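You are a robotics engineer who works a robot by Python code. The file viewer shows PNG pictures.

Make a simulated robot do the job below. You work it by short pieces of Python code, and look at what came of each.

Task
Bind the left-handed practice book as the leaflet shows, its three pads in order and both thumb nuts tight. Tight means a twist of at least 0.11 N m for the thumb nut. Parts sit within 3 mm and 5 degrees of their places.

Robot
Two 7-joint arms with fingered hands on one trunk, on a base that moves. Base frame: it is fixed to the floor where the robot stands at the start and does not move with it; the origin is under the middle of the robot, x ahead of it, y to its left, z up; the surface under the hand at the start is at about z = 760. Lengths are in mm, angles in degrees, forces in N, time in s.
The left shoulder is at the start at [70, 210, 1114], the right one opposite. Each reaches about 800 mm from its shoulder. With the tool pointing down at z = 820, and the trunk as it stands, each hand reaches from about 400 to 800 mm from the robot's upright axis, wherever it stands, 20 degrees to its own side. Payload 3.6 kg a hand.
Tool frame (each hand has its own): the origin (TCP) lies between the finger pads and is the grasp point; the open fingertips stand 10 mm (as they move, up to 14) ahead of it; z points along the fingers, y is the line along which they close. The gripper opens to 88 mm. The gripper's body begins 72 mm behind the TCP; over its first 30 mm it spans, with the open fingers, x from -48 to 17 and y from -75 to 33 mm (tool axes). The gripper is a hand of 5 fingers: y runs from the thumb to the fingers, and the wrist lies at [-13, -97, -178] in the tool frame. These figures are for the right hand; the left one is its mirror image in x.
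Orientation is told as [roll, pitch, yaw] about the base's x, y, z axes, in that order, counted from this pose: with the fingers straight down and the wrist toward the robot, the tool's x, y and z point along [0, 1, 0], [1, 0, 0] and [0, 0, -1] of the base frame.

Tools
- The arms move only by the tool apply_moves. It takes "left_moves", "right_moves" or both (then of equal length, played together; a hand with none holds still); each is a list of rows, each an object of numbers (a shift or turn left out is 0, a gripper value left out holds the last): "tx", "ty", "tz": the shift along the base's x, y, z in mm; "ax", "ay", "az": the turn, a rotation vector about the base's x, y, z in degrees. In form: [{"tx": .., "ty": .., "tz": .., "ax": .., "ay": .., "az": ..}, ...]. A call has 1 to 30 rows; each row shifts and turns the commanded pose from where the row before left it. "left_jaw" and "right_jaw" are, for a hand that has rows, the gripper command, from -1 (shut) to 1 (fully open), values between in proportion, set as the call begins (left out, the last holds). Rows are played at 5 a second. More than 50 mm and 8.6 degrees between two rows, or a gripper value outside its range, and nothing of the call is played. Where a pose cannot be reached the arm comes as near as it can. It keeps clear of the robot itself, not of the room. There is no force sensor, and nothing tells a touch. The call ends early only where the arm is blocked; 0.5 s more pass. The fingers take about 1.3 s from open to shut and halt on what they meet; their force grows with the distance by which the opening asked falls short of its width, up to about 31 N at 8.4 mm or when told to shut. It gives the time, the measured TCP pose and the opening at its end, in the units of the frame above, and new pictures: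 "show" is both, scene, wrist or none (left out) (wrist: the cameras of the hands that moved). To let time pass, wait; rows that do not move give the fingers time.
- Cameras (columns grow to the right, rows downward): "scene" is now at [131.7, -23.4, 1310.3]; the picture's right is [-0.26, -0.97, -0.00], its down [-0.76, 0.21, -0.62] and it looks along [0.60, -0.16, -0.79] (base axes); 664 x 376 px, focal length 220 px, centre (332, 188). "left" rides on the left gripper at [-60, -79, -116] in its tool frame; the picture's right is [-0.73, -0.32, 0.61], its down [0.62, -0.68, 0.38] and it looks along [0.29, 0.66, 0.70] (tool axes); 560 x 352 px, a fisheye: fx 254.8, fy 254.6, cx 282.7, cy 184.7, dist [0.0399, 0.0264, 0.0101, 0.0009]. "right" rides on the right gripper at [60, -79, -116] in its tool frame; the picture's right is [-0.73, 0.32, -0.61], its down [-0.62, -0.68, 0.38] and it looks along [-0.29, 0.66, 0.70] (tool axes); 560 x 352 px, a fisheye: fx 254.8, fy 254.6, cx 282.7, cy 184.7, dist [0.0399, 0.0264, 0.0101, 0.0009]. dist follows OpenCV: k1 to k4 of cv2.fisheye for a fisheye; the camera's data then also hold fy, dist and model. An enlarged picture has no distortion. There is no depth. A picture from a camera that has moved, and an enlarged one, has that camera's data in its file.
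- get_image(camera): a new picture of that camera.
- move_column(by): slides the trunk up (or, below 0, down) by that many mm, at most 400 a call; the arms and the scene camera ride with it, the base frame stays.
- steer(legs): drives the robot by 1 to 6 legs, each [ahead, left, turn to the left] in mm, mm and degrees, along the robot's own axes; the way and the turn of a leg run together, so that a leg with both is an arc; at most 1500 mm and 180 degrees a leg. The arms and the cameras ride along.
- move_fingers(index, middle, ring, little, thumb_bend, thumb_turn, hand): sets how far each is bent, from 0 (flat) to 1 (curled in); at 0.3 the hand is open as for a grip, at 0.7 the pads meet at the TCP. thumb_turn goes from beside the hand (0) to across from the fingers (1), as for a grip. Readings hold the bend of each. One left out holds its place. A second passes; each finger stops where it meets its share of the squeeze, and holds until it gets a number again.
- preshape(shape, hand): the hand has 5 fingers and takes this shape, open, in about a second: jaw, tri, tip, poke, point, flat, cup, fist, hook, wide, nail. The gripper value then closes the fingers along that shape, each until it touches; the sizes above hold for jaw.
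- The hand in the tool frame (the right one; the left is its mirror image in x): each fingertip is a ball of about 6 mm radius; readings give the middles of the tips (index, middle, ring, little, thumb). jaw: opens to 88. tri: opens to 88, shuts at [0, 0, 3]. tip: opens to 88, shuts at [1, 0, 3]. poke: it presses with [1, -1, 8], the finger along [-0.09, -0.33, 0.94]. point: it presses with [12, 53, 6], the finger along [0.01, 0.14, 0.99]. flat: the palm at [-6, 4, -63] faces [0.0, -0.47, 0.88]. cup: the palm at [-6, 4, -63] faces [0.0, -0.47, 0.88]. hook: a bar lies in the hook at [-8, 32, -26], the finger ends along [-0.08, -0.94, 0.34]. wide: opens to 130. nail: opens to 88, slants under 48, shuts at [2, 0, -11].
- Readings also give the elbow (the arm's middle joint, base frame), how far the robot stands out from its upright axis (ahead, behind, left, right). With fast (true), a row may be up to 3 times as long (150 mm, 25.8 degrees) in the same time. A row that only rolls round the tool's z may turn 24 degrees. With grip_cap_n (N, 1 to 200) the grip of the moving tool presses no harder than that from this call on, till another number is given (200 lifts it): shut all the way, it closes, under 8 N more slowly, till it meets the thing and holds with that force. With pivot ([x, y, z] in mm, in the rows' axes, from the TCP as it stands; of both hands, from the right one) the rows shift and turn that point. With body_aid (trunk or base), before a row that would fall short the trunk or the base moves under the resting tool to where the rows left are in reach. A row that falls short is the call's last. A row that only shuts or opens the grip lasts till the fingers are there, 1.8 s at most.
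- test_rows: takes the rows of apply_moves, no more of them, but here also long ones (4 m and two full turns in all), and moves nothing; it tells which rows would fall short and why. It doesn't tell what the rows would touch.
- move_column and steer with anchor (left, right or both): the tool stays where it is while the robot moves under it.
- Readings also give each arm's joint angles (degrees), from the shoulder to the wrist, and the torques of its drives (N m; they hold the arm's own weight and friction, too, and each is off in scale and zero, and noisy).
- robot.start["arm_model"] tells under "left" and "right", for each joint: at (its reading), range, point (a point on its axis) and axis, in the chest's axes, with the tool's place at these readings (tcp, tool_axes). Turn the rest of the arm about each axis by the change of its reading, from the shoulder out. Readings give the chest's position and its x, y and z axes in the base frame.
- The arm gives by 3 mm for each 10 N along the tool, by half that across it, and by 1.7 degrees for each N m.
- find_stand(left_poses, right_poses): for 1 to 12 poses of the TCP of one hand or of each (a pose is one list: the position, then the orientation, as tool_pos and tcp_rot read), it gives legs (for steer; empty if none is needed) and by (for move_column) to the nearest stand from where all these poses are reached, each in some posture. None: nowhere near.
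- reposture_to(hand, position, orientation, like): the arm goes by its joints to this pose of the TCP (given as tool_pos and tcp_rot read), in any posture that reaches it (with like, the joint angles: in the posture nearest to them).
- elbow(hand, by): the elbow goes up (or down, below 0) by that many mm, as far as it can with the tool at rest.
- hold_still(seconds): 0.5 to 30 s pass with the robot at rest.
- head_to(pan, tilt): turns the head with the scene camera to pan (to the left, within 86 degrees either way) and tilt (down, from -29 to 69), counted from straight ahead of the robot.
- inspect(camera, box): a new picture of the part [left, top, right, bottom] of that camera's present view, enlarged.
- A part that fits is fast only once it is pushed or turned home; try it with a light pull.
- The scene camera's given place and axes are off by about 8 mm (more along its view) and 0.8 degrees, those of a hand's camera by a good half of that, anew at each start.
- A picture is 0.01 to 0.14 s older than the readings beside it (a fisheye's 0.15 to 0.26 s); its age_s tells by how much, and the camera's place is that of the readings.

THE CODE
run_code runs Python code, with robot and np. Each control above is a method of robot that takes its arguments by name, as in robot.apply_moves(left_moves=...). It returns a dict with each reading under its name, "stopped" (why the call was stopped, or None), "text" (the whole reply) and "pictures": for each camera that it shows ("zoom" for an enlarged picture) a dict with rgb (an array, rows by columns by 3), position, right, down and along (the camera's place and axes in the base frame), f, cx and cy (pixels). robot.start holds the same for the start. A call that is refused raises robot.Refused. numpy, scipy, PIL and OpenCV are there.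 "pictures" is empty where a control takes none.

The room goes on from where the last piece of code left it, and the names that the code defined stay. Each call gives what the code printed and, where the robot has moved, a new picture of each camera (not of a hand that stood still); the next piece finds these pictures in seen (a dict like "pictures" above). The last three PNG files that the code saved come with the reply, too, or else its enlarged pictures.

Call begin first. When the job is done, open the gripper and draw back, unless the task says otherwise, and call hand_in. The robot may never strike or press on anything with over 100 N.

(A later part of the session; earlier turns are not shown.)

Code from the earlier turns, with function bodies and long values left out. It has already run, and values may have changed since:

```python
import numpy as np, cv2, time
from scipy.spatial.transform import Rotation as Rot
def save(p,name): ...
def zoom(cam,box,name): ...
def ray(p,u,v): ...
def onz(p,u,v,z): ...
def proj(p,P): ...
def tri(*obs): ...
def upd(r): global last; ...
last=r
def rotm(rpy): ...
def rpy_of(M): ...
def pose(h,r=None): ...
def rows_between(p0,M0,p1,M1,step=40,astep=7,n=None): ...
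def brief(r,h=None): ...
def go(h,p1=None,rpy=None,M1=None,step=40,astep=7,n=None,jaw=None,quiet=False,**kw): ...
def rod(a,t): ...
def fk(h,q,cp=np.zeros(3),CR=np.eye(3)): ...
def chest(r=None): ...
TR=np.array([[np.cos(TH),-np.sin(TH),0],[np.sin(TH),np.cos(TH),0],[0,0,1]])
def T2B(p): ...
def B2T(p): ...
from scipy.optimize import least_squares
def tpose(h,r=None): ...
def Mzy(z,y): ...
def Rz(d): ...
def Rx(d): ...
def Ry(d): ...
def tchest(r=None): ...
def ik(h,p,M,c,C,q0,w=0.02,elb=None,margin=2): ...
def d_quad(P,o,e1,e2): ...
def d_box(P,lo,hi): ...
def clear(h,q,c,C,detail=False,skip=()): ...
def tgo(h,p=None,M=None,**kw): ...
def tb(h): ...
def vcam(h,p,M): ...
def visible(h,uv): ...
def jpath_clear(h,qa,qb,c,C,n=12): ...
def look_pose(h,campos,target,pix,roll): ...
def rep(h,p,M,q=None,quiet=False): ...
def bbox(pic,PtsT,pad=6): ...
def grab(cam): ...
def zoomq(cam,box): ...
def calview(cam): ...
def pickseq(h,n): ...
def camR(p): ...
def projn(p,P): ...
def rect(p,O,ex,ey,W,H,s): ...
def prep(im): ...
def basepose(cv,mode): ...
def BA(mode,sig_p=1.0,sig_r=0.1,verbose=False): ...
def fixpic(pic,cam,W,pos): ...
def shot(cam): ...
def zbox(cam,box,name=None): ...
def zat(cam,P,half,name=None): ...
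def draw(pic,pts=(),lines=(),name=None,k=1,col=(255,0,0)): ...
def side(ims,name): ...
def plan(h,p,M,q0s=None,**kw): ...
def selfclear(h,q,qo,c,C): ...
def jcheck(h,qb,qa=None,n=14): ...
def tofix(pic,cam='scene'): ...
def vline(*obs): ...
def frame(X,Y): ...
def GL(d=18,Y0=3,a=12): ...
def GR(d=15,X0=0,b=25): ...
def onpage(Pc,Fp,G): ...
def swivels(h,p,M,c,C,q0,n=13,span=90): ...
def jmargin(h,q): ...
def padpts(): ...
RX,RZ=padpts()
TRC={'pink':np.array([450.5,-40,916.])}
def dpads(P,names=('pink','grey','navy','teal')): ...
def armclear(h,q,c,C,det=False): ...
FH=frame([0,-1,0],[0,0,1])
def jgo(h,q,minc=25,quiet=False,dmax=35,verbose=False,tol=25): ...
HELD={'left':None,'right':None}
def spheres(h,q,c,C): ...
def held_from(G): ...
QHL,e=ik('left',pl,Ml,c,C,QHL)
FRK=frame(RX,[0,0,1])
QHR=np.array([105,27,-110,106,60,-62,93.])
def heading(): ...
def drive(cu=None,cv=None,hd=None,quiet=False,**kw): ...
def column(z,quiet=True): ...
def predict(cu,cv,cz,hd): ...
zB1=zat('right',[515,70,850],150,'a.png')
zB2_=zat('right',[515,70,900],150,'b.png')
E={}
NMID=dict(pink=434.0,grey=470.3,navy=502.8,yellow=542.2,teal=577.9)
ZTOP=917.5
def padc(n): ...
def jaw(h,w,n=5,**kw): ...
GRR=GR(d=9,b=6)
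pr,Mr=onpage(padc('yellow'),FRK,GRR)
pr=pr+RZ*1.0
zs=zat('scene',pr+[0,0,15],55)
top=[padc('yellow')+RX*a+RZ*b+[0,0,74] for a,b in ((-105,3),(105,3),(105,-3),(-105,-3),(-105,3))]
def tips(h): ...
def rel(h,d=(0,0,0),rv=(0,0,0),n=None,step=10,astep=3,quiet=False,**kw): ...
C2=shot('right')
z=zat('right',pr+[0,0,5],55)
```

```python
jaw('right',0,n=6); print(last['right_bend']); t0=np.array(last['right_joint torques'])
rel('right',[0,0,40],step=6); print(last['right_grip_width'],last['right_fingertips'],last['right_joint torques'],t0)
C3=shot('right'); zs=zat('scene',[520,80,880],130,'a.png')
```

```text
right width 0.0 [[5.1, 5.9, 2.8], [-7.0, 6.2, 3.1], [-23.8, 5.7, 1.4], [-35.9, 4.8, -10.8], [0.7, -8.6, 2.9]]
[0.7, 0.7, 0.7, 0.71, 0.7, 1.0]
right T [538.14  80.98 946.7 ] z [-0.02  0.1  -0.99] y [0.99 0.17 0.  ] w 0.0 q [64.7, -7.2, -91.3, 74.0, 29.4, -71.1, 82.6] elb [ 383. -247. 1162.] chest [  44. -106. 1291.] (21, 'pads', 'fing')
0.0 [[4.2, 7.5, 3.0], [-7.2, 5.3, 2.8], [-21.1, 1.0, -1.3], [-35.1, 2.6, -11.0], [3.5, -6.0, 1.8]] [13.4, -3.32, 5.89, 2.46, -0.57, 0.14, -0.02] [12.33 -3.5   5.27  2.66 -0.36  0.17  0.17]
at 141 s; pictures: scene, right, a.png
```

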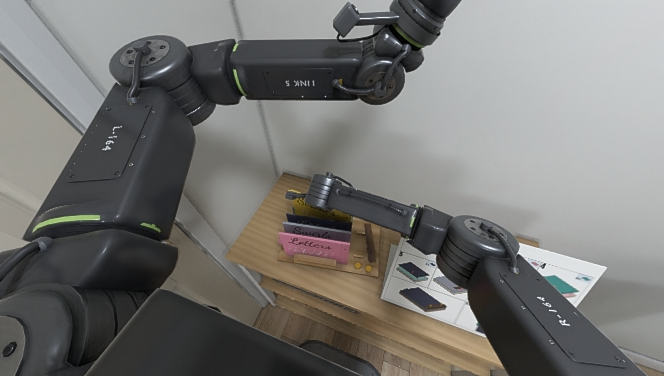

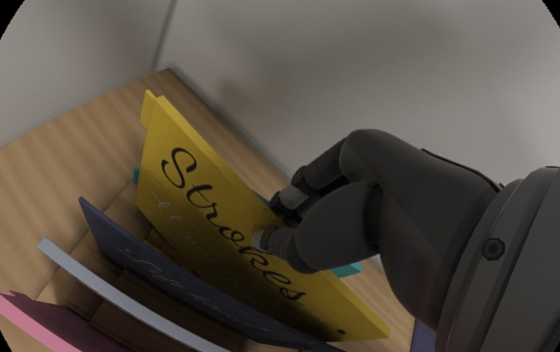

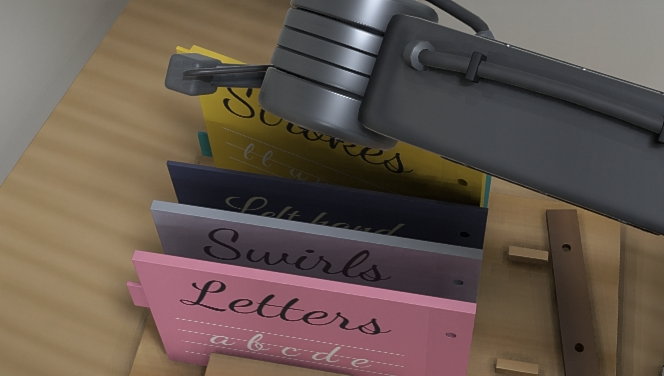

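```python
def edge_angle(pic,a,b,z):
    A=onz(pic,*a,z);B=onz(pic,*b,z); return A,B,np.linalg.norm(A-B),np.degrees(np.arctan2((B-A)[0],-(B-A)[1]))
print(edge_angle(C3,(163,97),(389,333),956))
def fing(h,**kw):
    r=upd(robot.move_fingers(hand=h,**kw)); print(h,r[h+'_bend'],r[h+'_fingertips'],r[h+'_grip_width']); return r
fing('right',ring=0.6,little=0.55)
C4=shot('right'); zs=zat('scene',[520,80,880],130,'a.png')
```

```text
(array([547.87, 184.95, 956.  ]), array([530.14, -25.26, 956.  ]), np.float64(210.95758024684375), np.float64(-4.8226010440231875))
right [0.67, 0.7, 0.61, 0.55, 0.7, 1.0] [[4.7, 7.8, 4.0], [-10.6, 6.8, 3.0], [-22.4, 14.8, 1.2], [-35.6, 23.4, -10.6], [1.3, -5.1, 2.4]] 0.0
at 142 s; pictures: scene, a.png
```

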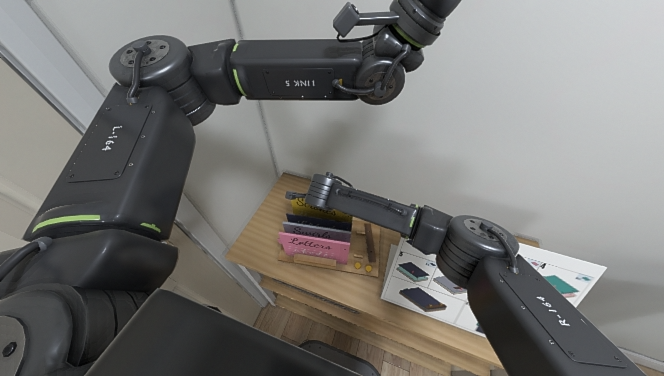

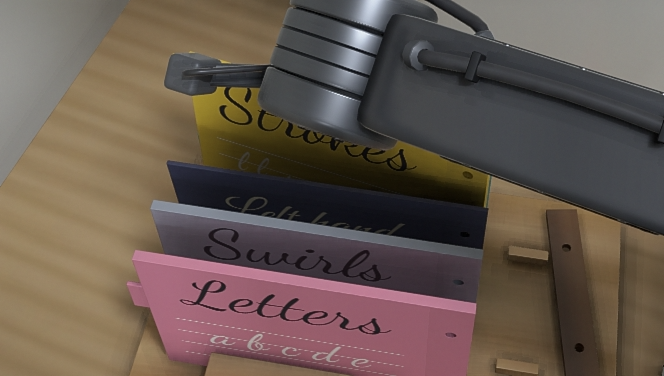

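```python
save(C4,'b.png')
column(1400)
rel('right',[0,0,45],step=9)
print(last['right_bend'],last['right_fingertips'])
C5=shot('right'); zs=zat('scene',[530,80,1010],150,'a.png')
```

```text
right T [ 538.75   80.97 1101.7 ] z [-0.02  0.1  -0.99] y [0.98 0.18 0.  ] w 0.0 q [70.3, -6.4, -90.3, 78.5, 34.7, -74.7, 82.7] elb [ 391. -255. 1295.] chest [  44. -107. 1401.] (175, 'pads', 'fing')
[0.67, 0.7, 0.61, 0.55, 0.7, 1.0] [[4.7, 7.8, 4.0], [-10.6, 6.8, 3.0], [-22.7, 14.1, 2.2], [-35.6, 24.4, -10.9], [1.3, -5.1, 2.4]]
at 146 s; pictures: scene, right, left, b.png, a.png
```

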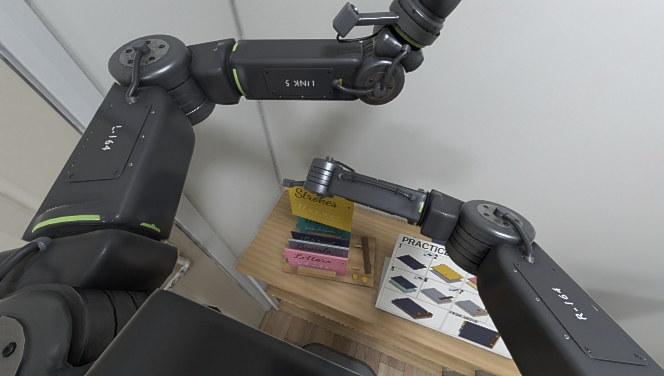

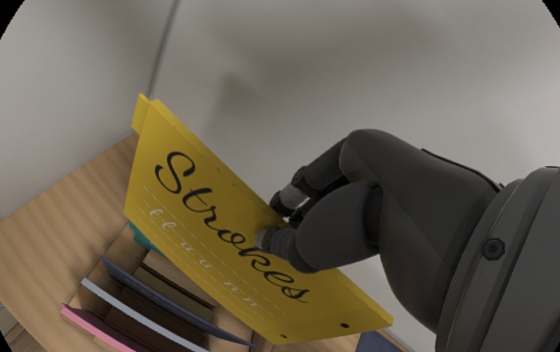

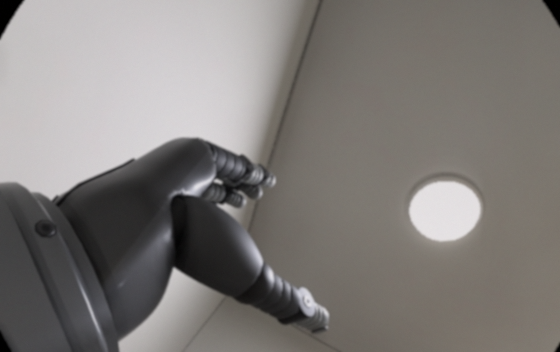

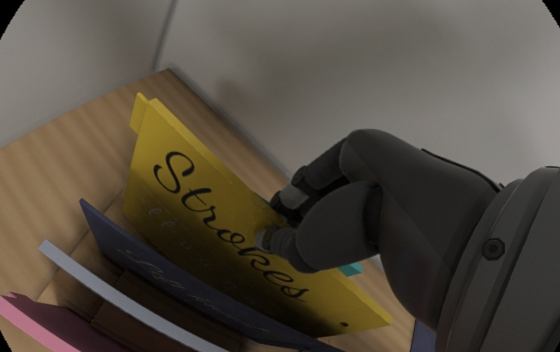

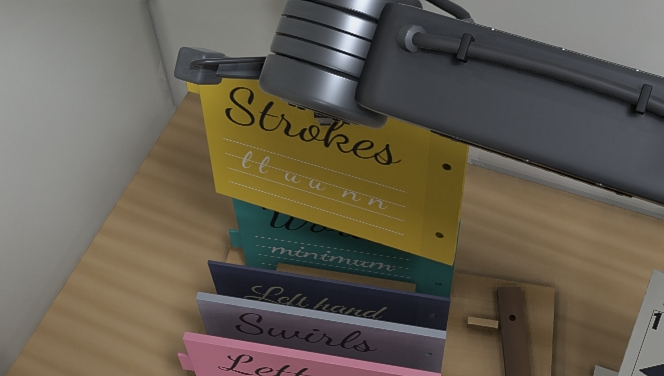

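```python
lib4='''
def fitpad(obs,P0,F0,prior=0.0):
    P0=np.array(P0,float)
    def un(x): return P0+x[:3],Rot.from_rotvec(x[3:],degrees=True).as_matrix()@F0
    def f(x):
        P,Fm=un(x); r=[]
        for pic,pp,uv in obs:
            o_,d=ray(pic,*uv); X=P+Fm@np.array(pp,float); w=X-o_; r.append(w-d*(w@d))
        r.append(prior*x)
        return np.concatenate(r)
    s=least_squares(f,np.zeros(6)); P,Fm=un(s.x)
    print('resid',np.linalg.norm(s.fun[:-6].reshape(-1,3),axis=1).round(1)); return P,Fm
def outline(P,Fm,t=6,both=False):
    zs=[t/2]+([-t/2] if both else [])
    L=[[P+Fm@np.array([a,b,z]) for a,b in ((-105,-74),(105,-74),(105,74),(-105,74),(-105,-74))] for z in zs]
    L=[[l[i]+(l[i+1]-l[i])*s for i in range(4) for s in np.linspace(0,1,6)] for l in L]
    for b in (-40,40): L.append([P+Fm@np.array([93+4.2*np.cos(a),b+4.2*np.sin(a),t/2]) for a in np.linspace(0,2*np.pi,17)])
    return L
def sethold(h,P,Fm):
    p,M=tpose(h); HELD[h]=(M.T@(P-p),M.T@Fm); print('in hand: centre',HELD[h][0],'X',HELD[h][1][:,0].round(3),'Z',HELD[h][1][:,2].round(3))
def padpose(h):
    p,M=tpose(h); return p+M@HELD[h][0],M@HELD[h][1]
'''
exec(lib4)
P,Fm=fitpad([(zs,(-105,-74,3),(216,192)),(zs,(105,-74,3),(457,265)),(zs,(93,40,3),(446,167)),(zs,(93,-40,3),(439,235)),
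  (C5,(-105,-74,3),(124,211)),(C5,(105,-74,3),(273,345)),(C5,(93,40,3),(345,325)),(C5,(93,-40,3),(283,336)),(C5,(-105,74,3),(153,103))],padc('yellow')+[0,0,193],FRK)
print(P,Fm); sethold('right',P,Fm)
drive(-135,None,quiet=True); drive(-135,-270,0)
r=upd(robot.head_to(pan=0,tilt=40))
r=jgo('right',QHR,verbose=True)
C6=shot('right'); S6=shot('scene')
side([draw(C6,[],outline(*padpose('right'))),draw(S6,[],outline(*padpose('right')))],'a.png')
```

```text
resid [1.6 3.9 1.7 1.3 1.9 0.7 1.  0.5 1.1]
[ 534.08   81.49 1035.56] [[-0.02  0.11 -0.99]
 [-1.    0.02  0.03]
 [ 0.03  0.99  0.11]]
in hand: centre [-5.58 -4.5  65.92] X [-0.97 -0.2  -0.13] Z [ 0.21 -0.97 -0.09]
left T [ 277.09 -294.07 1652.  ] z [-0.58 -0.57  0.58] y [ 0.73 -0.04  0.68] w 87.8 q [103.7, 30.6, -92.6, 104.4, -88.0, -61.6, -92.1] elb [ 199.   69. 1468.] chest [-138. -270. 1400.] (246, 'lwall', 'elbow')
right T [ 355.93  -81.09 1100.6 ] z [-0.02  0.1  -0.99] y [ 0.98  0.18 -0.  ] w 0.0 q [70.3, -6.4, -90.3, 78.5, 34.7, -74.7, 82.7] elb [ 212. -420. 1298.] chest [-138. -270. 1400.] (73, 'pads', 'pad')
heading 0.2
[ 105.   27. -110.  106.   60.  -62.   93.] -> [ 102.   28. -106.  106.   59.  -66.   92.] 2.3 s
right T [ 407.57 -290.82 1216.7 ] z [ 0.01  0.14 -0.99] y [1.   0.01 0.01] w 0.0 q [102.0, 27.6, -105.7, 106.2, 58.7, -65.5, 91.6] elb [ 211. -600. 1452.] chest [-137. -271. 1400.] (142, 'leaf', 'pad')
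at 154 s; pictures: scene, right, left, a.png
```

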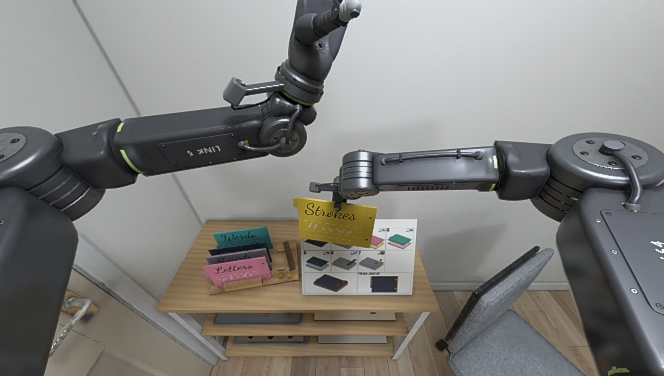

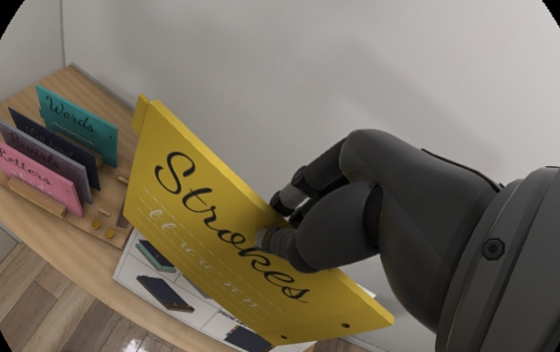

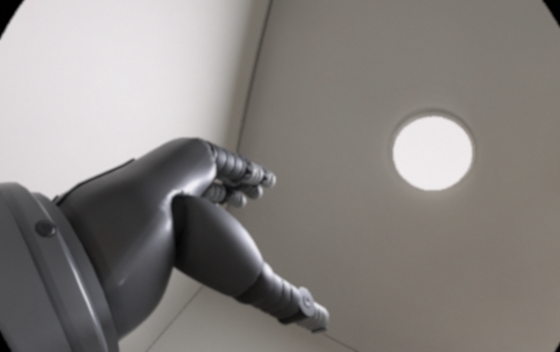

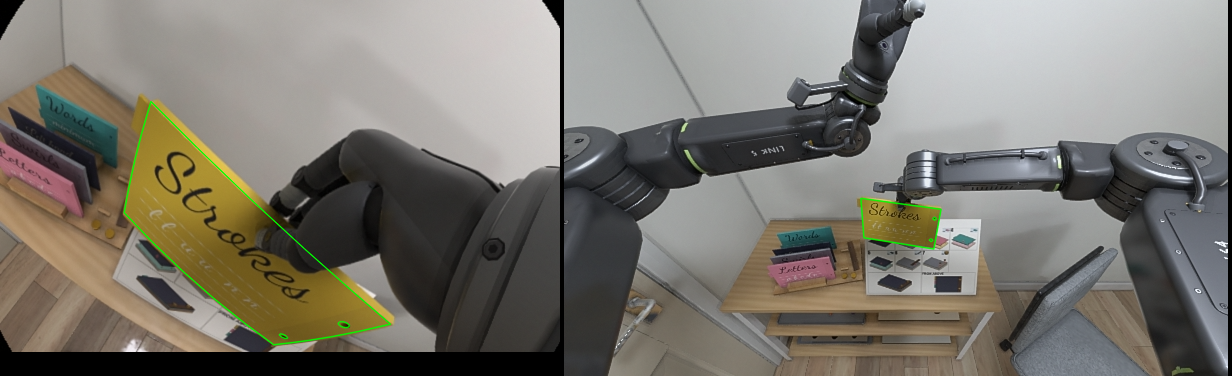

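```python
def movepad(h,P,Fm,**kw):
    pc,Fh=HELD[h]; M=Fm@Fh.T; return tgo(h,np.array(P,float)-M@pc,M,**kw)
def GL(d=30,Y0=0,a=6,rho=0): return np.array([-105+d,Y0,0.]),Mzy([np.cos(np.radians(a)),np.sin(np.radians(a)),0],[0,0,-1])@Rz(rho)
c,C=tchest(); PH=c+np.array([545,-35,-255])
movepad('right',PH,FH,step=10,astep=3)
jaw('left',44)
GLL=GL(d=28,a=6,rho=5)
pl,Ml=onpage(*padpose('right'),GLL)
c,C=tchest(); q,e=ik('left',pl-Ml[:,2]*100,Ml,c,C,QHL); print(q.round(),e,jcheck('left',q))
qa=np.array(last['left_joint angles'])
for t in np.linspace(0,1,6):
    qq=qa+(q-qa)*t; print((fk('left',qq,c,C)[0]-c).round(),selfclear('left',qq,last['right_joint angles'],c,C))
```

```text
right T [ 405.1  -308.59 1209.7 ] z [ 0.09  0.13 -0.99] y [0.97 0.2  0.11] w 0.0 q [101.9, 33.8, -108.5, 111.7, 50.8, -56.9, 84.8] elb [ 196. -630. 1446.] chest [-137. -272. 1398.] (145, 'leaf', 'pad')
left width 43.0 [[-5.2, 28.0, 2.8], [9.1, 28.6, 3.8], [23.0, 30.1, -0.5], [36.5, 29.9, -10.8], [0.7, -28.8, 2.1]]
[  62.   49. -107.   79. -124.  -50.  -75.] 0.006848869030503181 ((130, 'leaf', 'fing'), array([ 17, 129]))
[411. -22. 254.] (93, 129)
[478.  -3. 176.] (77, 138)
[530.  22.  81.] (90, 145)
[561.  53. -28.] (59, 151)
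[ 567.   93. -146.] (19, 157)
[ 545.  141. -265.] (61, 163)
at 158 s; pictures: scene, right, left
```

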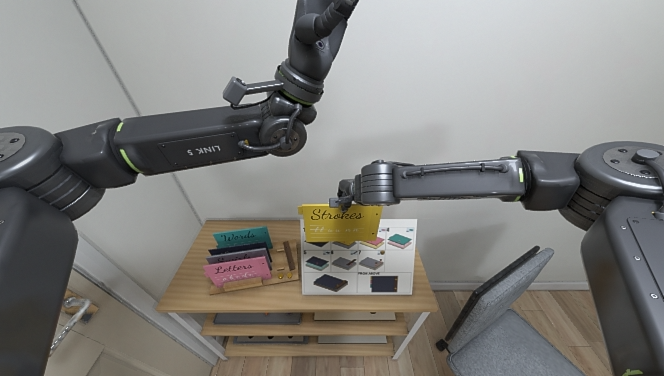

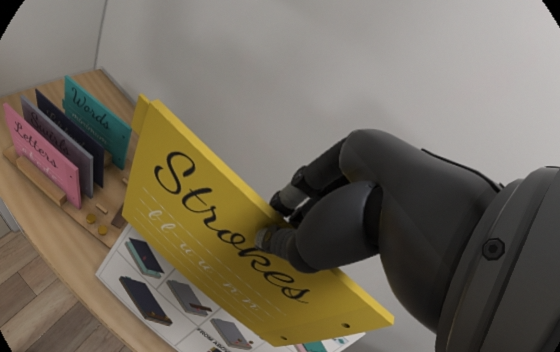

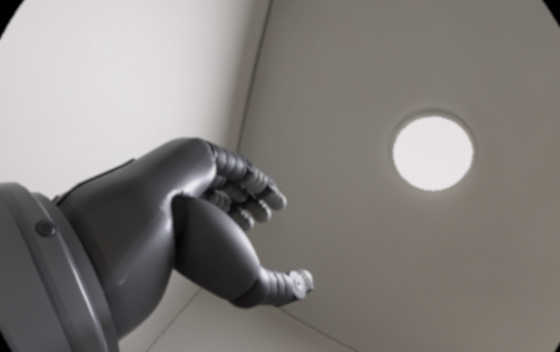

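```python
q,e=ik('left',pl-Ml[:,2]*165,Ml,c,C,QHL); print(q.round(),e,jcheck('left',q))
QHL0=q
r=jgo('left',q,verbose=True)
tgo('left',pl-Ml[:,2]*60,Ml,step=20,astep=3)
S7=shot('scene'); L7=shot('left'); R7=shot('right'); Pp,Fp=padpose('right')
zs=zat('scene',Pp+[0,40,0],110); zl=zat('left',Pp+[0,50,0],80)
side([draw(zs,tips('left'),outline(Pp,Fp)),draw(zl,tips('left'),outline(Pp,Fp))],'a.png')
```

```text
[  63.   52. -110.   71. -129.  -58.  -66.] 0.011473247828177623 ((137, 'handle', 'fore'), array([ 58, 129]))
[  83.   41. -101.   88. -109.  -60.  -79.] -> [  87.   42. -106.   88. -106.  -62.  -80.] 1.4 s
[  63.   52. -110.   71. -129.  -58.  -66.] -> [  63.   52. -111.   71. -129.  -59.  -66.] 2.1 s
left T [ 407.87  -66.76 1129.  ] z [-0.   -0.99  0.11] y [1.   0.01 0.09] w 43.4 q [63.2, 52.1, -110.8, 71.0, -128.6, -58.8, -66.5] elb [ 107.  164. 1297.] chest [-136. -272. 1402.] (136, 'handle', 'fore')
left T [ 408.93 -170.77 1135.8 ] z [-0.   -0.99  0.11] y [1.   0.01 0.09] w 43.4 q [60.6, 46.1, -104.2, 81.0, -121.4, -45.8, -79.9] elb [ 125.  140. 1284.] chest [-137. -272. 1402.] (130, 'leaf', 'fing')
at 164 s; pictures: scene, left, a.png
```

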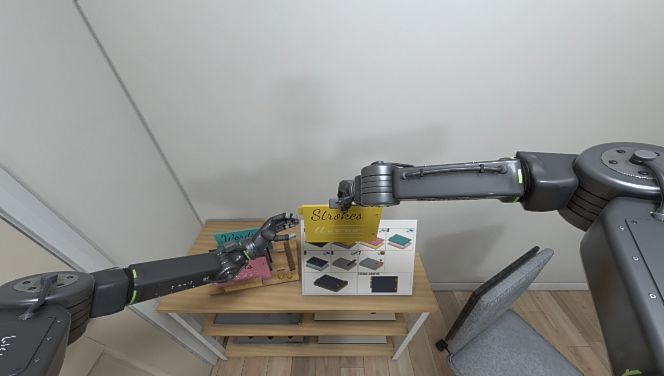

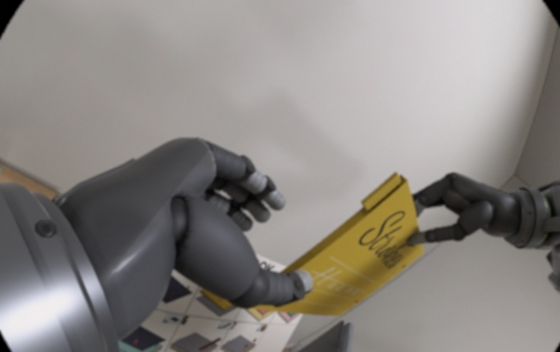

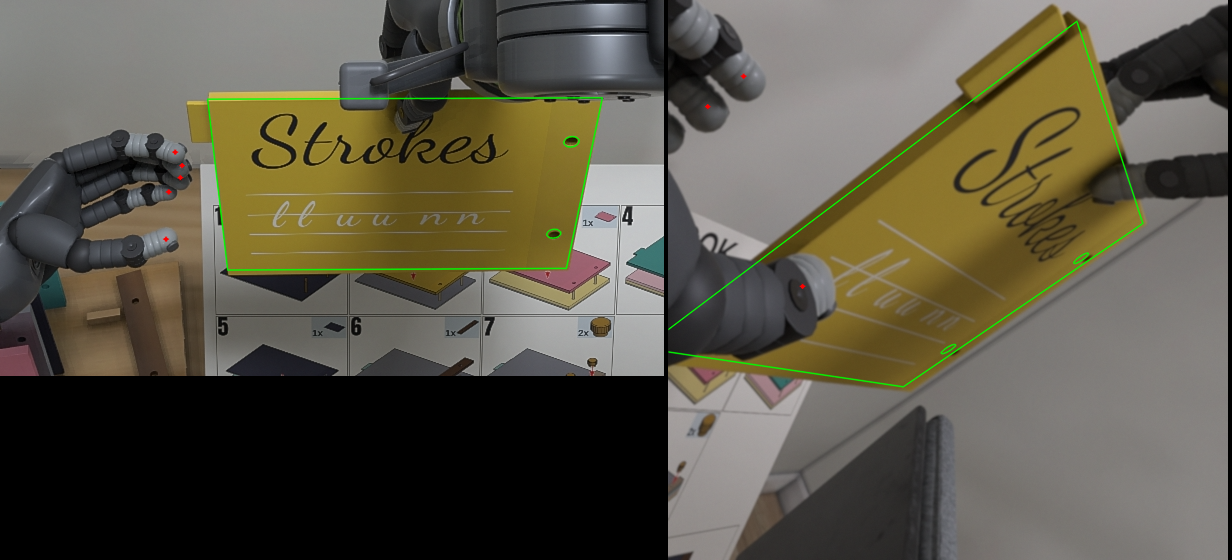

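```python
rel('left',Ml[:,2]*61+np.array([-3,0,0]),step=10)
fing('left',index=0.62,middle=0.62,ring=0.6,little=0.58,thumb_bend=0.62)
L8=shot('left')
fing('left',index=0.78,middle=0.78,thumb_bend=0.78)
L9=shot('left'); R9=shot('right'); S9=shot('scene'); zs=zat('scene',Pp+[0,40,0],110)
side([L8,L9],'b.png'); side([draw(zs,tips('left'),outline(Pp,Fp)),draw(R9,tips('left'),outline(Pp,Fp))],'a.png')
```

```text
left T [ 405.53 -231.87 1142.9 ] z [-0.   -0.99  0.11] y [1.   0.01 0.09] w 43.4 q [59.1, 41.1, -100.6, 84.8, -114.2, -39.4, -89.9] elb [ 140.  119. 1266.] chest [-137. -271. 1400.] (137, 'leaf', 'fing')
left [0.62, 0.62, 0.6, 0.57, 0.63, 1.0] [[-5.3, 15.9, 3.1], [8.6, 15.7, 3.1], [23.2, 18.0, 0.2], [35.5, 22.1, -9.4], [-0.9, -16.1, 2.9]] 16.2
left [0.72, 0.73, 0.6, 0.57, 0.69, 0.99] [[-6.1, 3.8, 0.5], [9.4, 3.1, -2.6], [23.2, 18.0, 0.2], [35.5, 22.1, -9.4], [-4.4, -9.0, 2.6]] 0.0
at 168 s; pictures: scene, left, b.png, a.png
```

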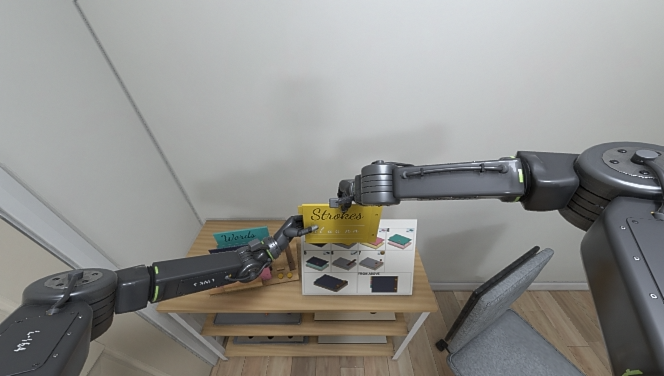

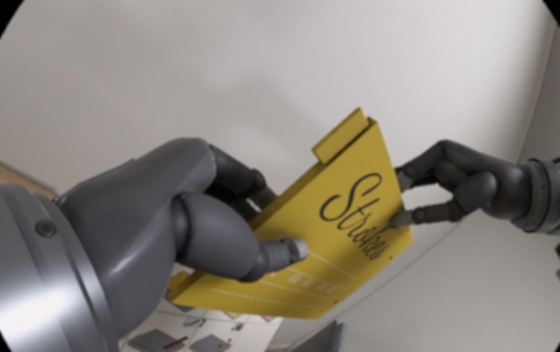

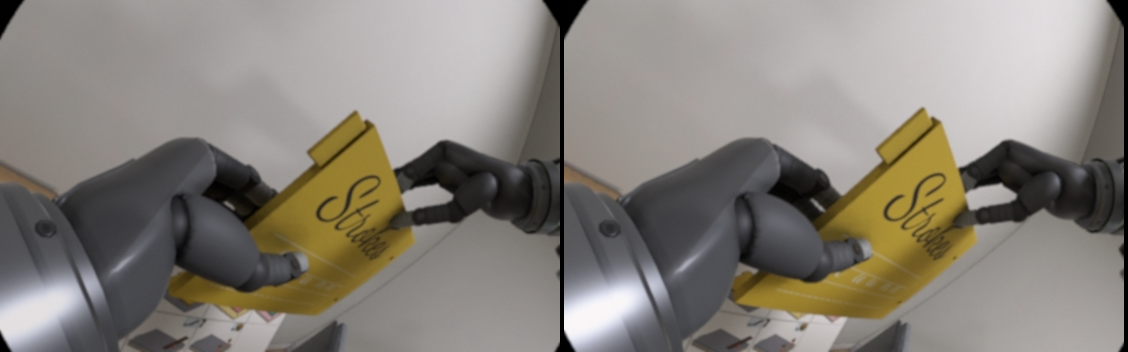

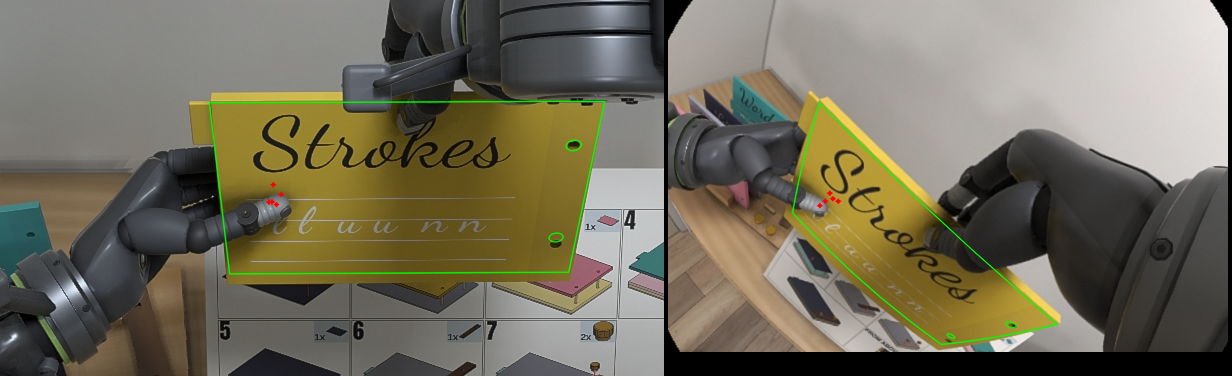

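```python
fing('left',index=0.62,middle=0.62,thumb_bend=0.62)
rel('left',[2,0,0])
fing('left',index=0.71,middle=0.69,ring=0.675,little=0.66,thumb_bend=0.78)
L9=shot('left'); R9=shot('right'); S9=shot('scene'); zs=zat('scene',Pp+[0,40,0],110)
side([draw(zs,tips('left'),outline(Pp,Fp)),draw(L9,tips('left'),outline(Pp,Fp))],'a.png')
```

```text
left [0.62, 0.61, 0.6, 0.57, 0.61, 1.0] [[-4.8, 14.7, 2.7], [8.7, 14.5, 3.1], [23.2, 18.0, 0.2], [35.5, 22.1, -9.4], [1.2, -16.1, 2.1]] 16.2
left T [ 408.89 -233.99 1143.3 ] z [ 0.   -0.99  0.11] y [1.   0.01 0.08] w 15.8 q [59.0, 40.9, -100.3, 84.7, -113.7, -38.9, -90.0] elb [ 139.  117. 1271.] chest [-137. -271. 1400.] (143, 'leaf', 'hand')
left [0.6, 0.64, 0.66, 0.66, 0.74, 1.0] [[-5.6, 14.7, 5.3], [10.8, 10.5, 5.1], [23.5, 9.7, 0.2], [35.5, 13.3, -9.9], [-3.4, 1.0, 0.4]] 0.2
at 171 s; pictures: scene, a.png
```

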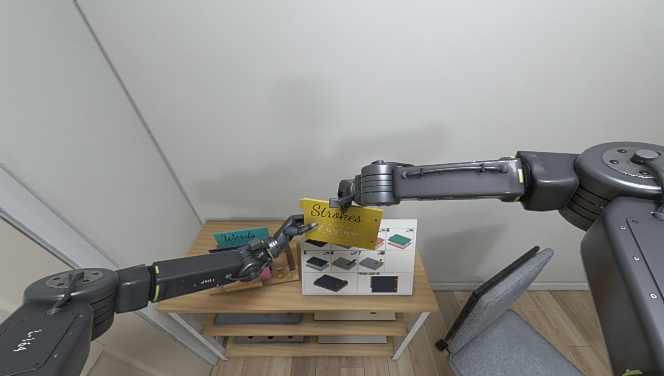

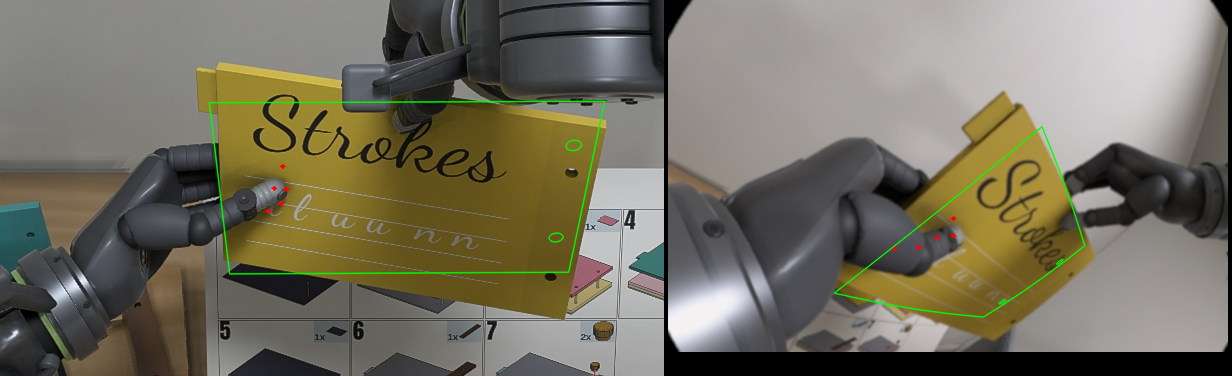

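```python
jaw('left',50,n=6)
print(last['right_bend'],last['right_fingertips'])
L9=shot('left'); R9=shot('right'); S9=shot('scene'); zs=zat('scene',Pp+[0,20,0],110,'a.png'); save(R9,'b.png'); zr=zat('right',tpose('right')[0],45,'c.png')
```

```text
left width 49.3 [[-4.8, 31.5, 3.2], [9.0, 30.4, 3.1], [23.7, 30.9, 0.5], [35.7, 33.7, -10.8], [0.1, -32.8, 1.5]]
[0.64, 0.7, 0.61, 0.55, 0.73, 0.99] [[5.7, 8.8, 5.3], [-10.7, 4.5, 2.5], [-23.0, 15.1, 2.9], [-35.6, 24.4, -10.9], [2.7, -2.7, 1.8]]
at 174 s; pictures: scene, left, a.png, b.png, c.png
```

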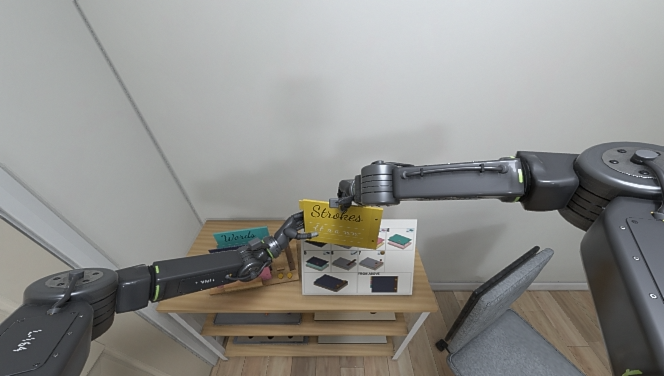

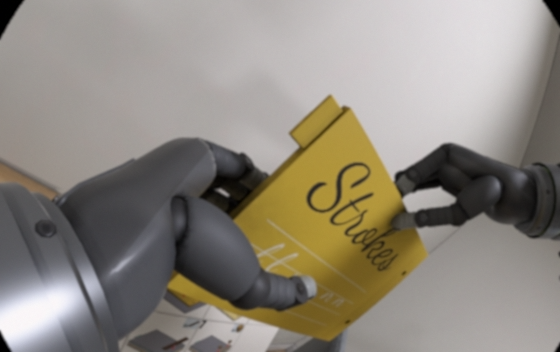

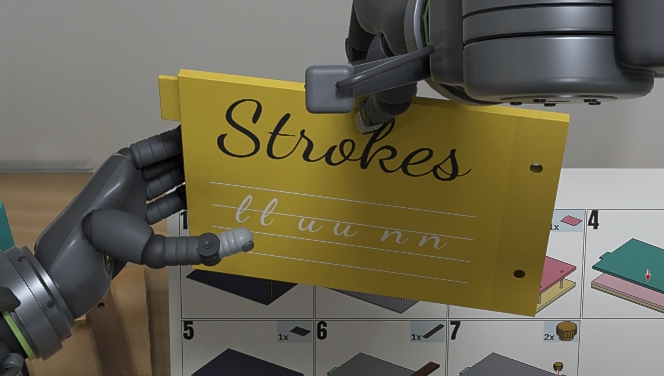

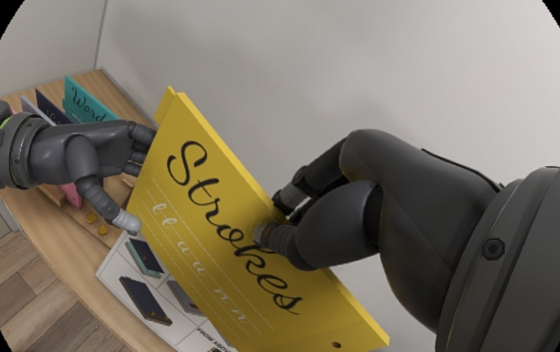

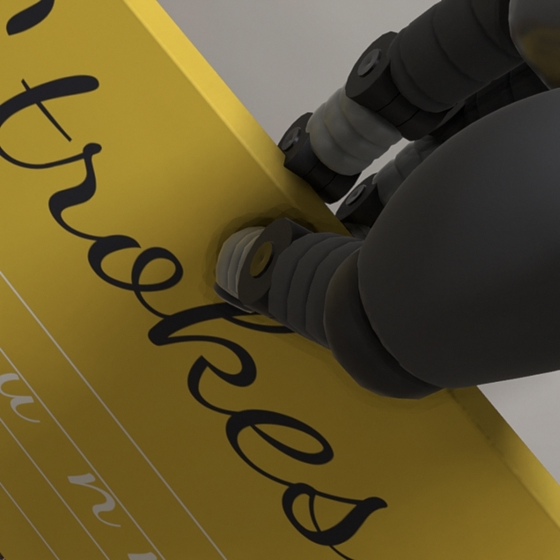

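```python
P,Fm=fitpad([(zs,(-105,74,3),(178,76)),(zs,(105,-74,3),(535,317)),(zs,(93,40,3),(536,168)),(zs,(93,-40,3),(519,274)),(zs,(105,74,3),(569,121)),
  (R9,(-105,74,3),(178,95)),(R9,(93,40,3),(337,344)),(R9,(105,74,3),(386,345)),(L9,(-105,74,3),(347,110)),(L9,(105,-74,3),(331,340)),(L9,(105,74,3),(427,250))],Pp,Fp)
sethold('right',P,Fm); print(P,Fm)
pL,ML=tpose('left'); rel('left',-ML[:,2]*80,step=16)
ims=[]
for sh in ('tri','tip','nail'):
    upd(robot.preshape(shape=sh,hand='left')); print(sh,last['left_bend'],last['left_fingertips'])
    jaw('left',6,n=7); print('   ',last['left_bend'])
    ims.append(shot('left'))
    jaw('left',0,n=4); print('   ',last['left_bend'])
side(ims,'a.png')
print(last['right_bend'],last['right_fingertips'])
```

```text
resid [0.7 0.7 1.2 1.6 1.3 1.  0.5 1.9 1.1 1.6 4.1]
in hand: centre [ -2.47 -11.11  63.84] X [-0.91 -0.37 -0.17] Z [ 0.4 -0.9 -0.2]
[ 401.01 -305.22 1146.01] [[-0.18  0.13 -0.97]
 [-0.98 -0.    0.19]
 [ 0.02  0.99  0.13]]
left T [ 407.47 -152.38 1133.6 ] z [ 0.   -0.99  0.11] y [1.   0.01 0.08] w 49.3 q [61.0, 48.0, -105.1, 80.7, -122.4, -47.2, -77.8] elb [ 121.  150. 1283.] chest [-137. -272. 1400.] (128, 'leaf', 'fing')
tri [0.33, 0.31, 0.92, 0.92, 0.34, 0.98] [[-7.6, 47.7, 1.7], [6.7, 49.2, 2.9], [21.4, -6.9, -41.9], [30.5, -6.9, -46.0], [0.5, -50.2, 0.8]]
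left width 7.0 [[-6.8, 9.9, 2.8], [7.0, 9.5, 3.1], [20.9, -6.5, -46.9], [31.4, -6.9, -52.3], [-0.6, -10.2, 2.0]]
    [0.68, 0.67, 0.95, 0.96, 0.67, 1.0]
left width 0.0 [[-7.5, 0.5, 1.8], [8.2, -0.9, 2.9], [20.9, -5.3, -52.9], [31.0, -6.1, -57.3], [0.5, 4.2, -0.3]]
    [0.72, 0.72, 1.0, 1.0, 0.75, 1.0]
tip [0.32, 0.93, 0.97, 0.97, 0.32, 0.98] [[-1.6, 47.7, 2.7], [7.6, -5.5, -38.7], [21.7, -6.3, -48.9], [30.2, -6.7, -53.5], [-0.9, -41.8, 4.1]]
left width 5.9 [[-1.4, 9.1, 2.5], [7.2, -3.2, -39.4], [20.7, -5.5, -46.2], [31.7, -6.0, -51.9], [-0.5, -10.1, 2.6]]
    [0.67, 0.93, 0.95, 0.96, 0.68, 1.0]
left width 0.0 [[-5.9, -22.2, -10.3], [7.5, 2.7, -43.9], [20.9, -6.3, -53.5], [30.7, -5.6, -58.0], [0.7, 16.0, -7.8]]
    [0.81, 0.95, 1.0, 1.0, 0.87, 1.0]
nail [0.35, 0.94, 0.96, 0.99, 0.34, 1.0] [[-1.4, 42.4, 2.7], [8.1, -1.2, -40.9], [20.4, -6.1, -48.1], [31.4, -6.9, -55.1], [2.3, -41.2, 3.8]]
left width 6.5 [[-2.7, 9.3, -11.6], [7.3, -2.4, -39.4], [20.8, -5.9, -46.4], [30.7, -6.8, -51.9], [-1.9, -9.7, -12.1]]
    [0.74, 0.93, 0.95, 0.96, 0.5, 1.0]
left width 0.2 [[-4.5, 3.0, -11.3], [6.9, -2.9, -47.2], [20.8, -5.5, -52.7], [30.0, -5.7, -57.8], [-2.4, -2.7, -12.5]]
    [0.76, 0.99, 1.0, 1.0, 0.58, 1.0]
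[0.64, 0.7, 0.61, 0.55, 0.73, 0.99] [[5.7, 8.8, 5.3], [-10.7, 4.5, 2.5], [-23.0, 15.1, 2.9], [-35.6, 24.4, -10.9], [2.7, -2.7, 1.8]]
at 193 s; pictures: scene, left, a.png
```

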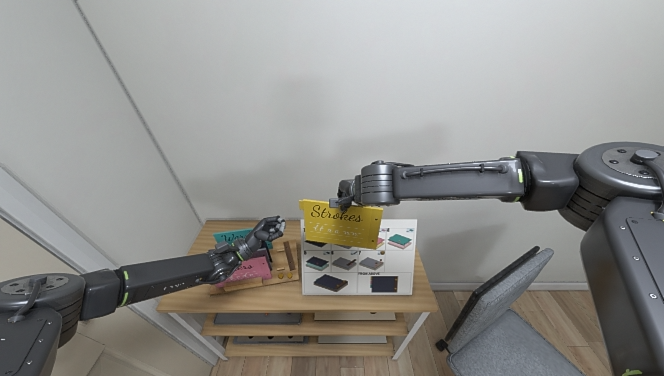

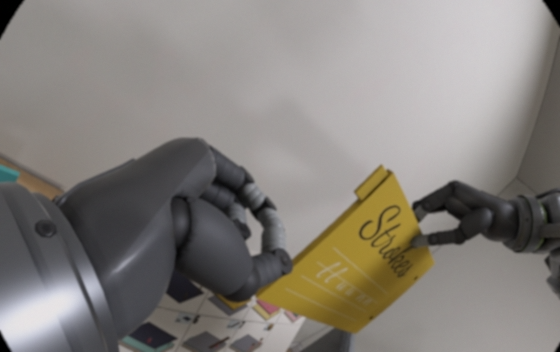

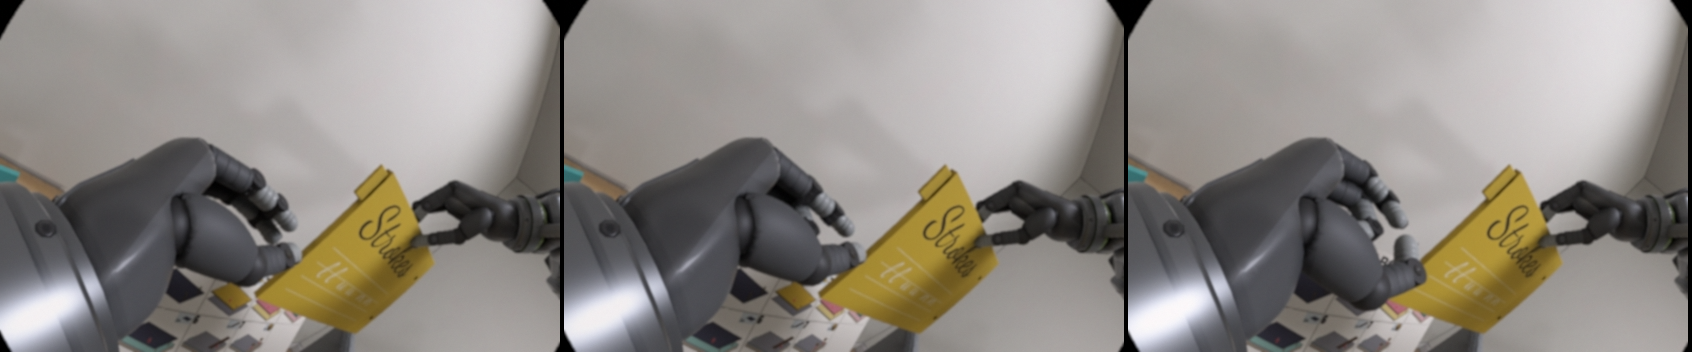

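```python
upd(robot.preshape(shape='tri',hand='left'))
fing('left',ring=0.6,little=0.58)
fing('left',index=0.665,middle=0.665,thumb_bend=0.665)
upd(robot.preshape(shape='tri',hand='left')); jaw('left',6,n=7)
S=shot('scene'); R=shot('right'); pL,ML=tpose('left')
zs=zat('scene',pL-ML[:,2]*25,55); zr=zat('right',pL-ML[:,2]*25,55)
def box(h,z,xs=(-20,45)):
    p,M=tpose(h); return [p+M@np.array([xs[0],0,z]),p+M@np.array([xs[1],0,z])]
side([draw(zs,tips('left'),[box('left',-20),box('left',-30)]),draw(zr,tips('left'),[box('left',-20),box('left',-30)])],'a.png')
```

```text
left [0.31, 0.3, 0.76, 0.77, 0.34, 0.98] [[-6.2, 47.8, 3.2], [7.1, 50.0, 3.0], [21.5, 4.9, -15.7], [33.0, 4.1, -26.6], [-1.2, -50.0, 1.5]] 83.0
left [0.52, 0.66, 0.6, 0.61, 0.66, 0.99] [[-4.8, 20.5, 6.7], [8.4, 9.1, 3.1], [23.4, 17.9, -0.2], [34.9, 18.4, -11.0], [-4.7, -12.2, 3.0]] 16.4
left width 6.2 [[-7.7, 9.1, 3.2], [6.5, 9.2, 2.7], [20.7, -5.6, -46.0], [31.5, -6.5, -51.7], [0.4, -8.7, 1.7]]
at 201 s; pictures: scene, left, a.png
```

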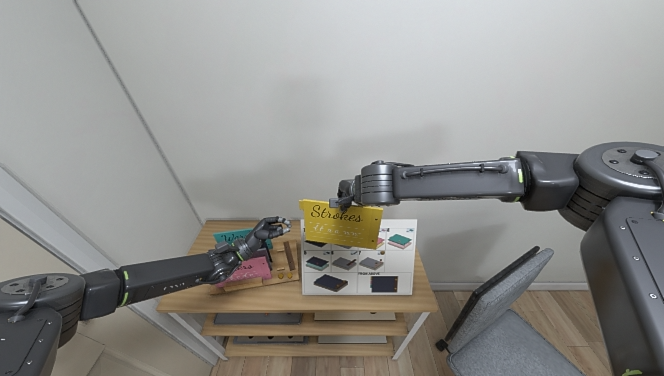

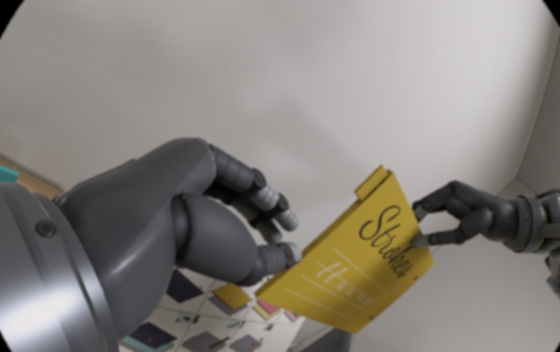

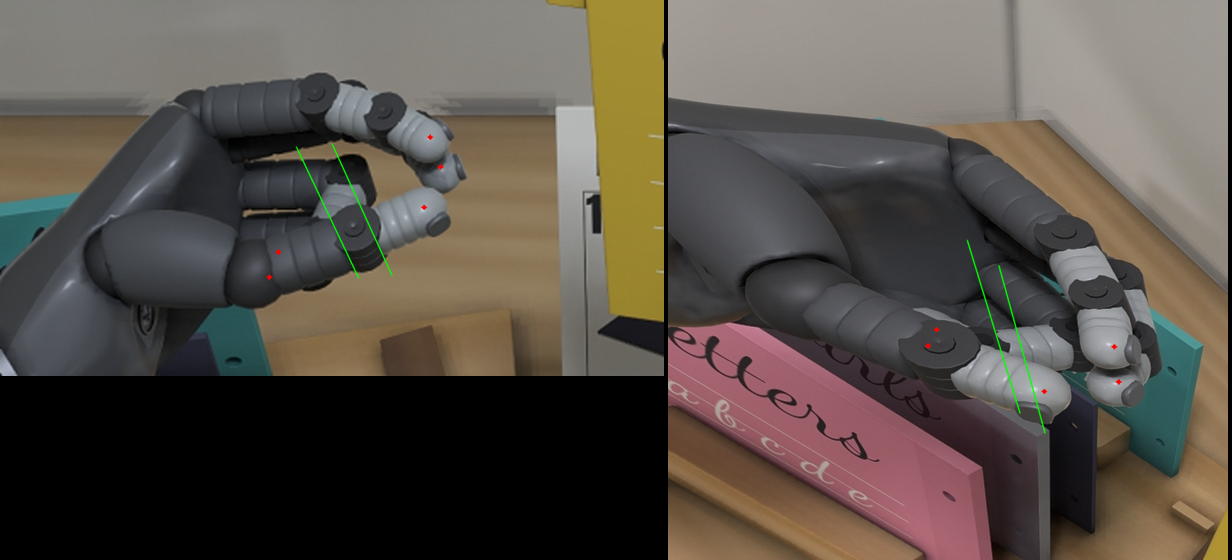

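```python
jaw('left',44)
GLL=GL(d=15,a=4,rho=0); Pp,Fp=padpose('right')
pl,Ml=onpage(Pp,Fp,GLL)
tgo('left',pl-Ml[:,2]*45,Ml,step=15,astep=3)
L=shot('left');R=shot('right');S=shot('scene')
zs=zat('scene',Pp+[0,30,0],110); zl=zat('left',Pp+[0,50,0],90)
side([draw(zs,tips('left'),outline(Pp,Fp)),draw(zl,tips('left'),outline(Pp,Fp))],'a.png')
```

```text
left width 43.6 [[-7.4, 28.0, 3.1], [6.9, 27.8, 3.1], [20.7, -5.6, -46.0], [31.5, -6.5, -51.7], [0.6, -29.1, 2.8]]
left T [ 426.89 -171.8  1141.8 ] z [-0.18 -0.98  0.09] y [ 0.97 -0.19 -0.13] w 43.6 q [72.8, 41.9, -116.4, 72.9, -133.5, -47.1, -50.5] elb [ 162.  124. 1318.] chest [-136. -273. 1401.] (121, 'leaf', 'fing')
at 205 s; pictures: scene, left, a.png
```

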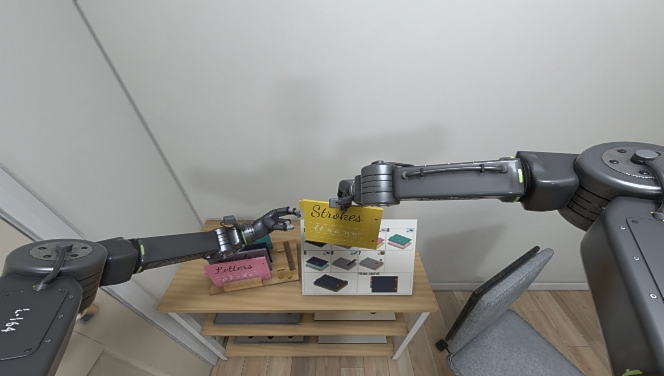

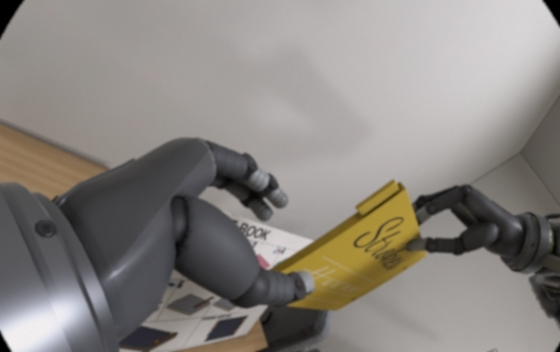

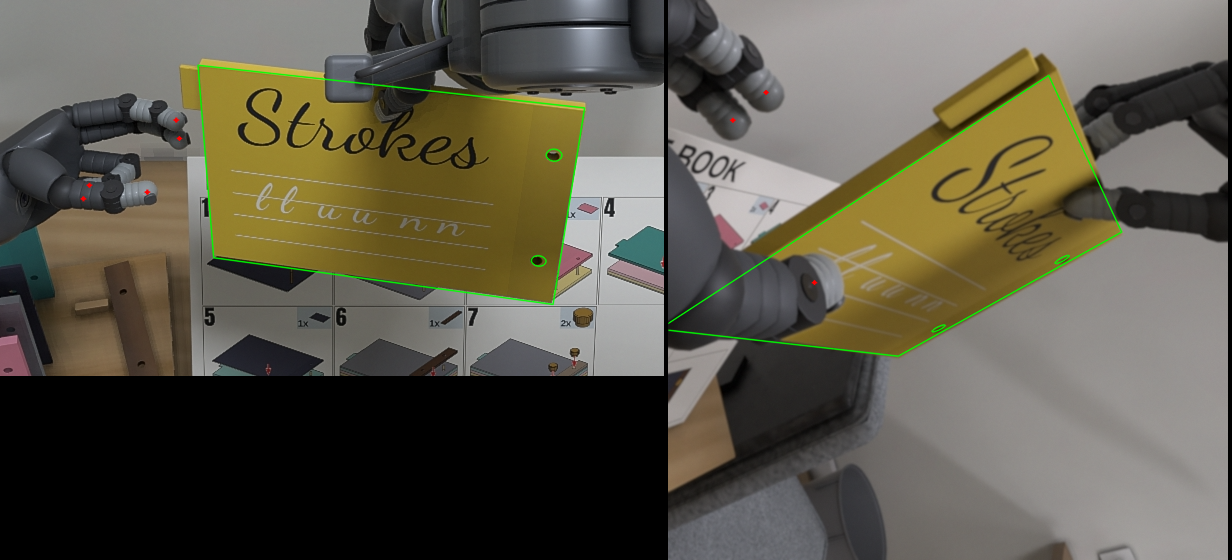

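```python
tgo('left',pl,Ml,step=9)
jaw('left',14,n=4)
La=shot('left')
jaw('left',0,n=6); print(last['left_bend'])
L=shot('left');R=shot('right');S=shot('scene')
zs=zat('scene',Pp+[0,30,0],110); zr=zat('right',pl,50)
side([draw(zs,tips('left'),outline(Pp,Fp)),draw(zr,tips('left'),outline(Pp,Fp))],'a.png'); side([La,L],'b.png')
```

```text
left T [ 415.94 -216.44 1141.3 ] z [-0.18 -0.98  0.09] y [ 0.97 -0.19 -0.13] w 43.6 q [70.9, 39.9, -112.7, 78.1, -130.2, -40.5, -56.6] elb [ 163.  114. 1308.] chest [-136. -273. 1401.] (130, 'leaf', 'fing')
left width 9.4 [[-5.9, 10.3, 2.5], [7.9, 9.7, 2.2], [21.1, -5.1, -50.0], [30.7, -5.9, -54.6], [0.6, -9.9, 1.4]]
left width 0.5 [[-7.0, 5.7, 2.9], [6.7, 5.7, 3.2], [21.7, -5.3, -54.3], [30.8, -5.1, -58.4], [-0.1, -6.0, 1.8]]
[0.7, 0.7, 1.0, 1.0, 0.68, 1.0]
at 211 s; pictures: scene, left, a.png, b.png
```

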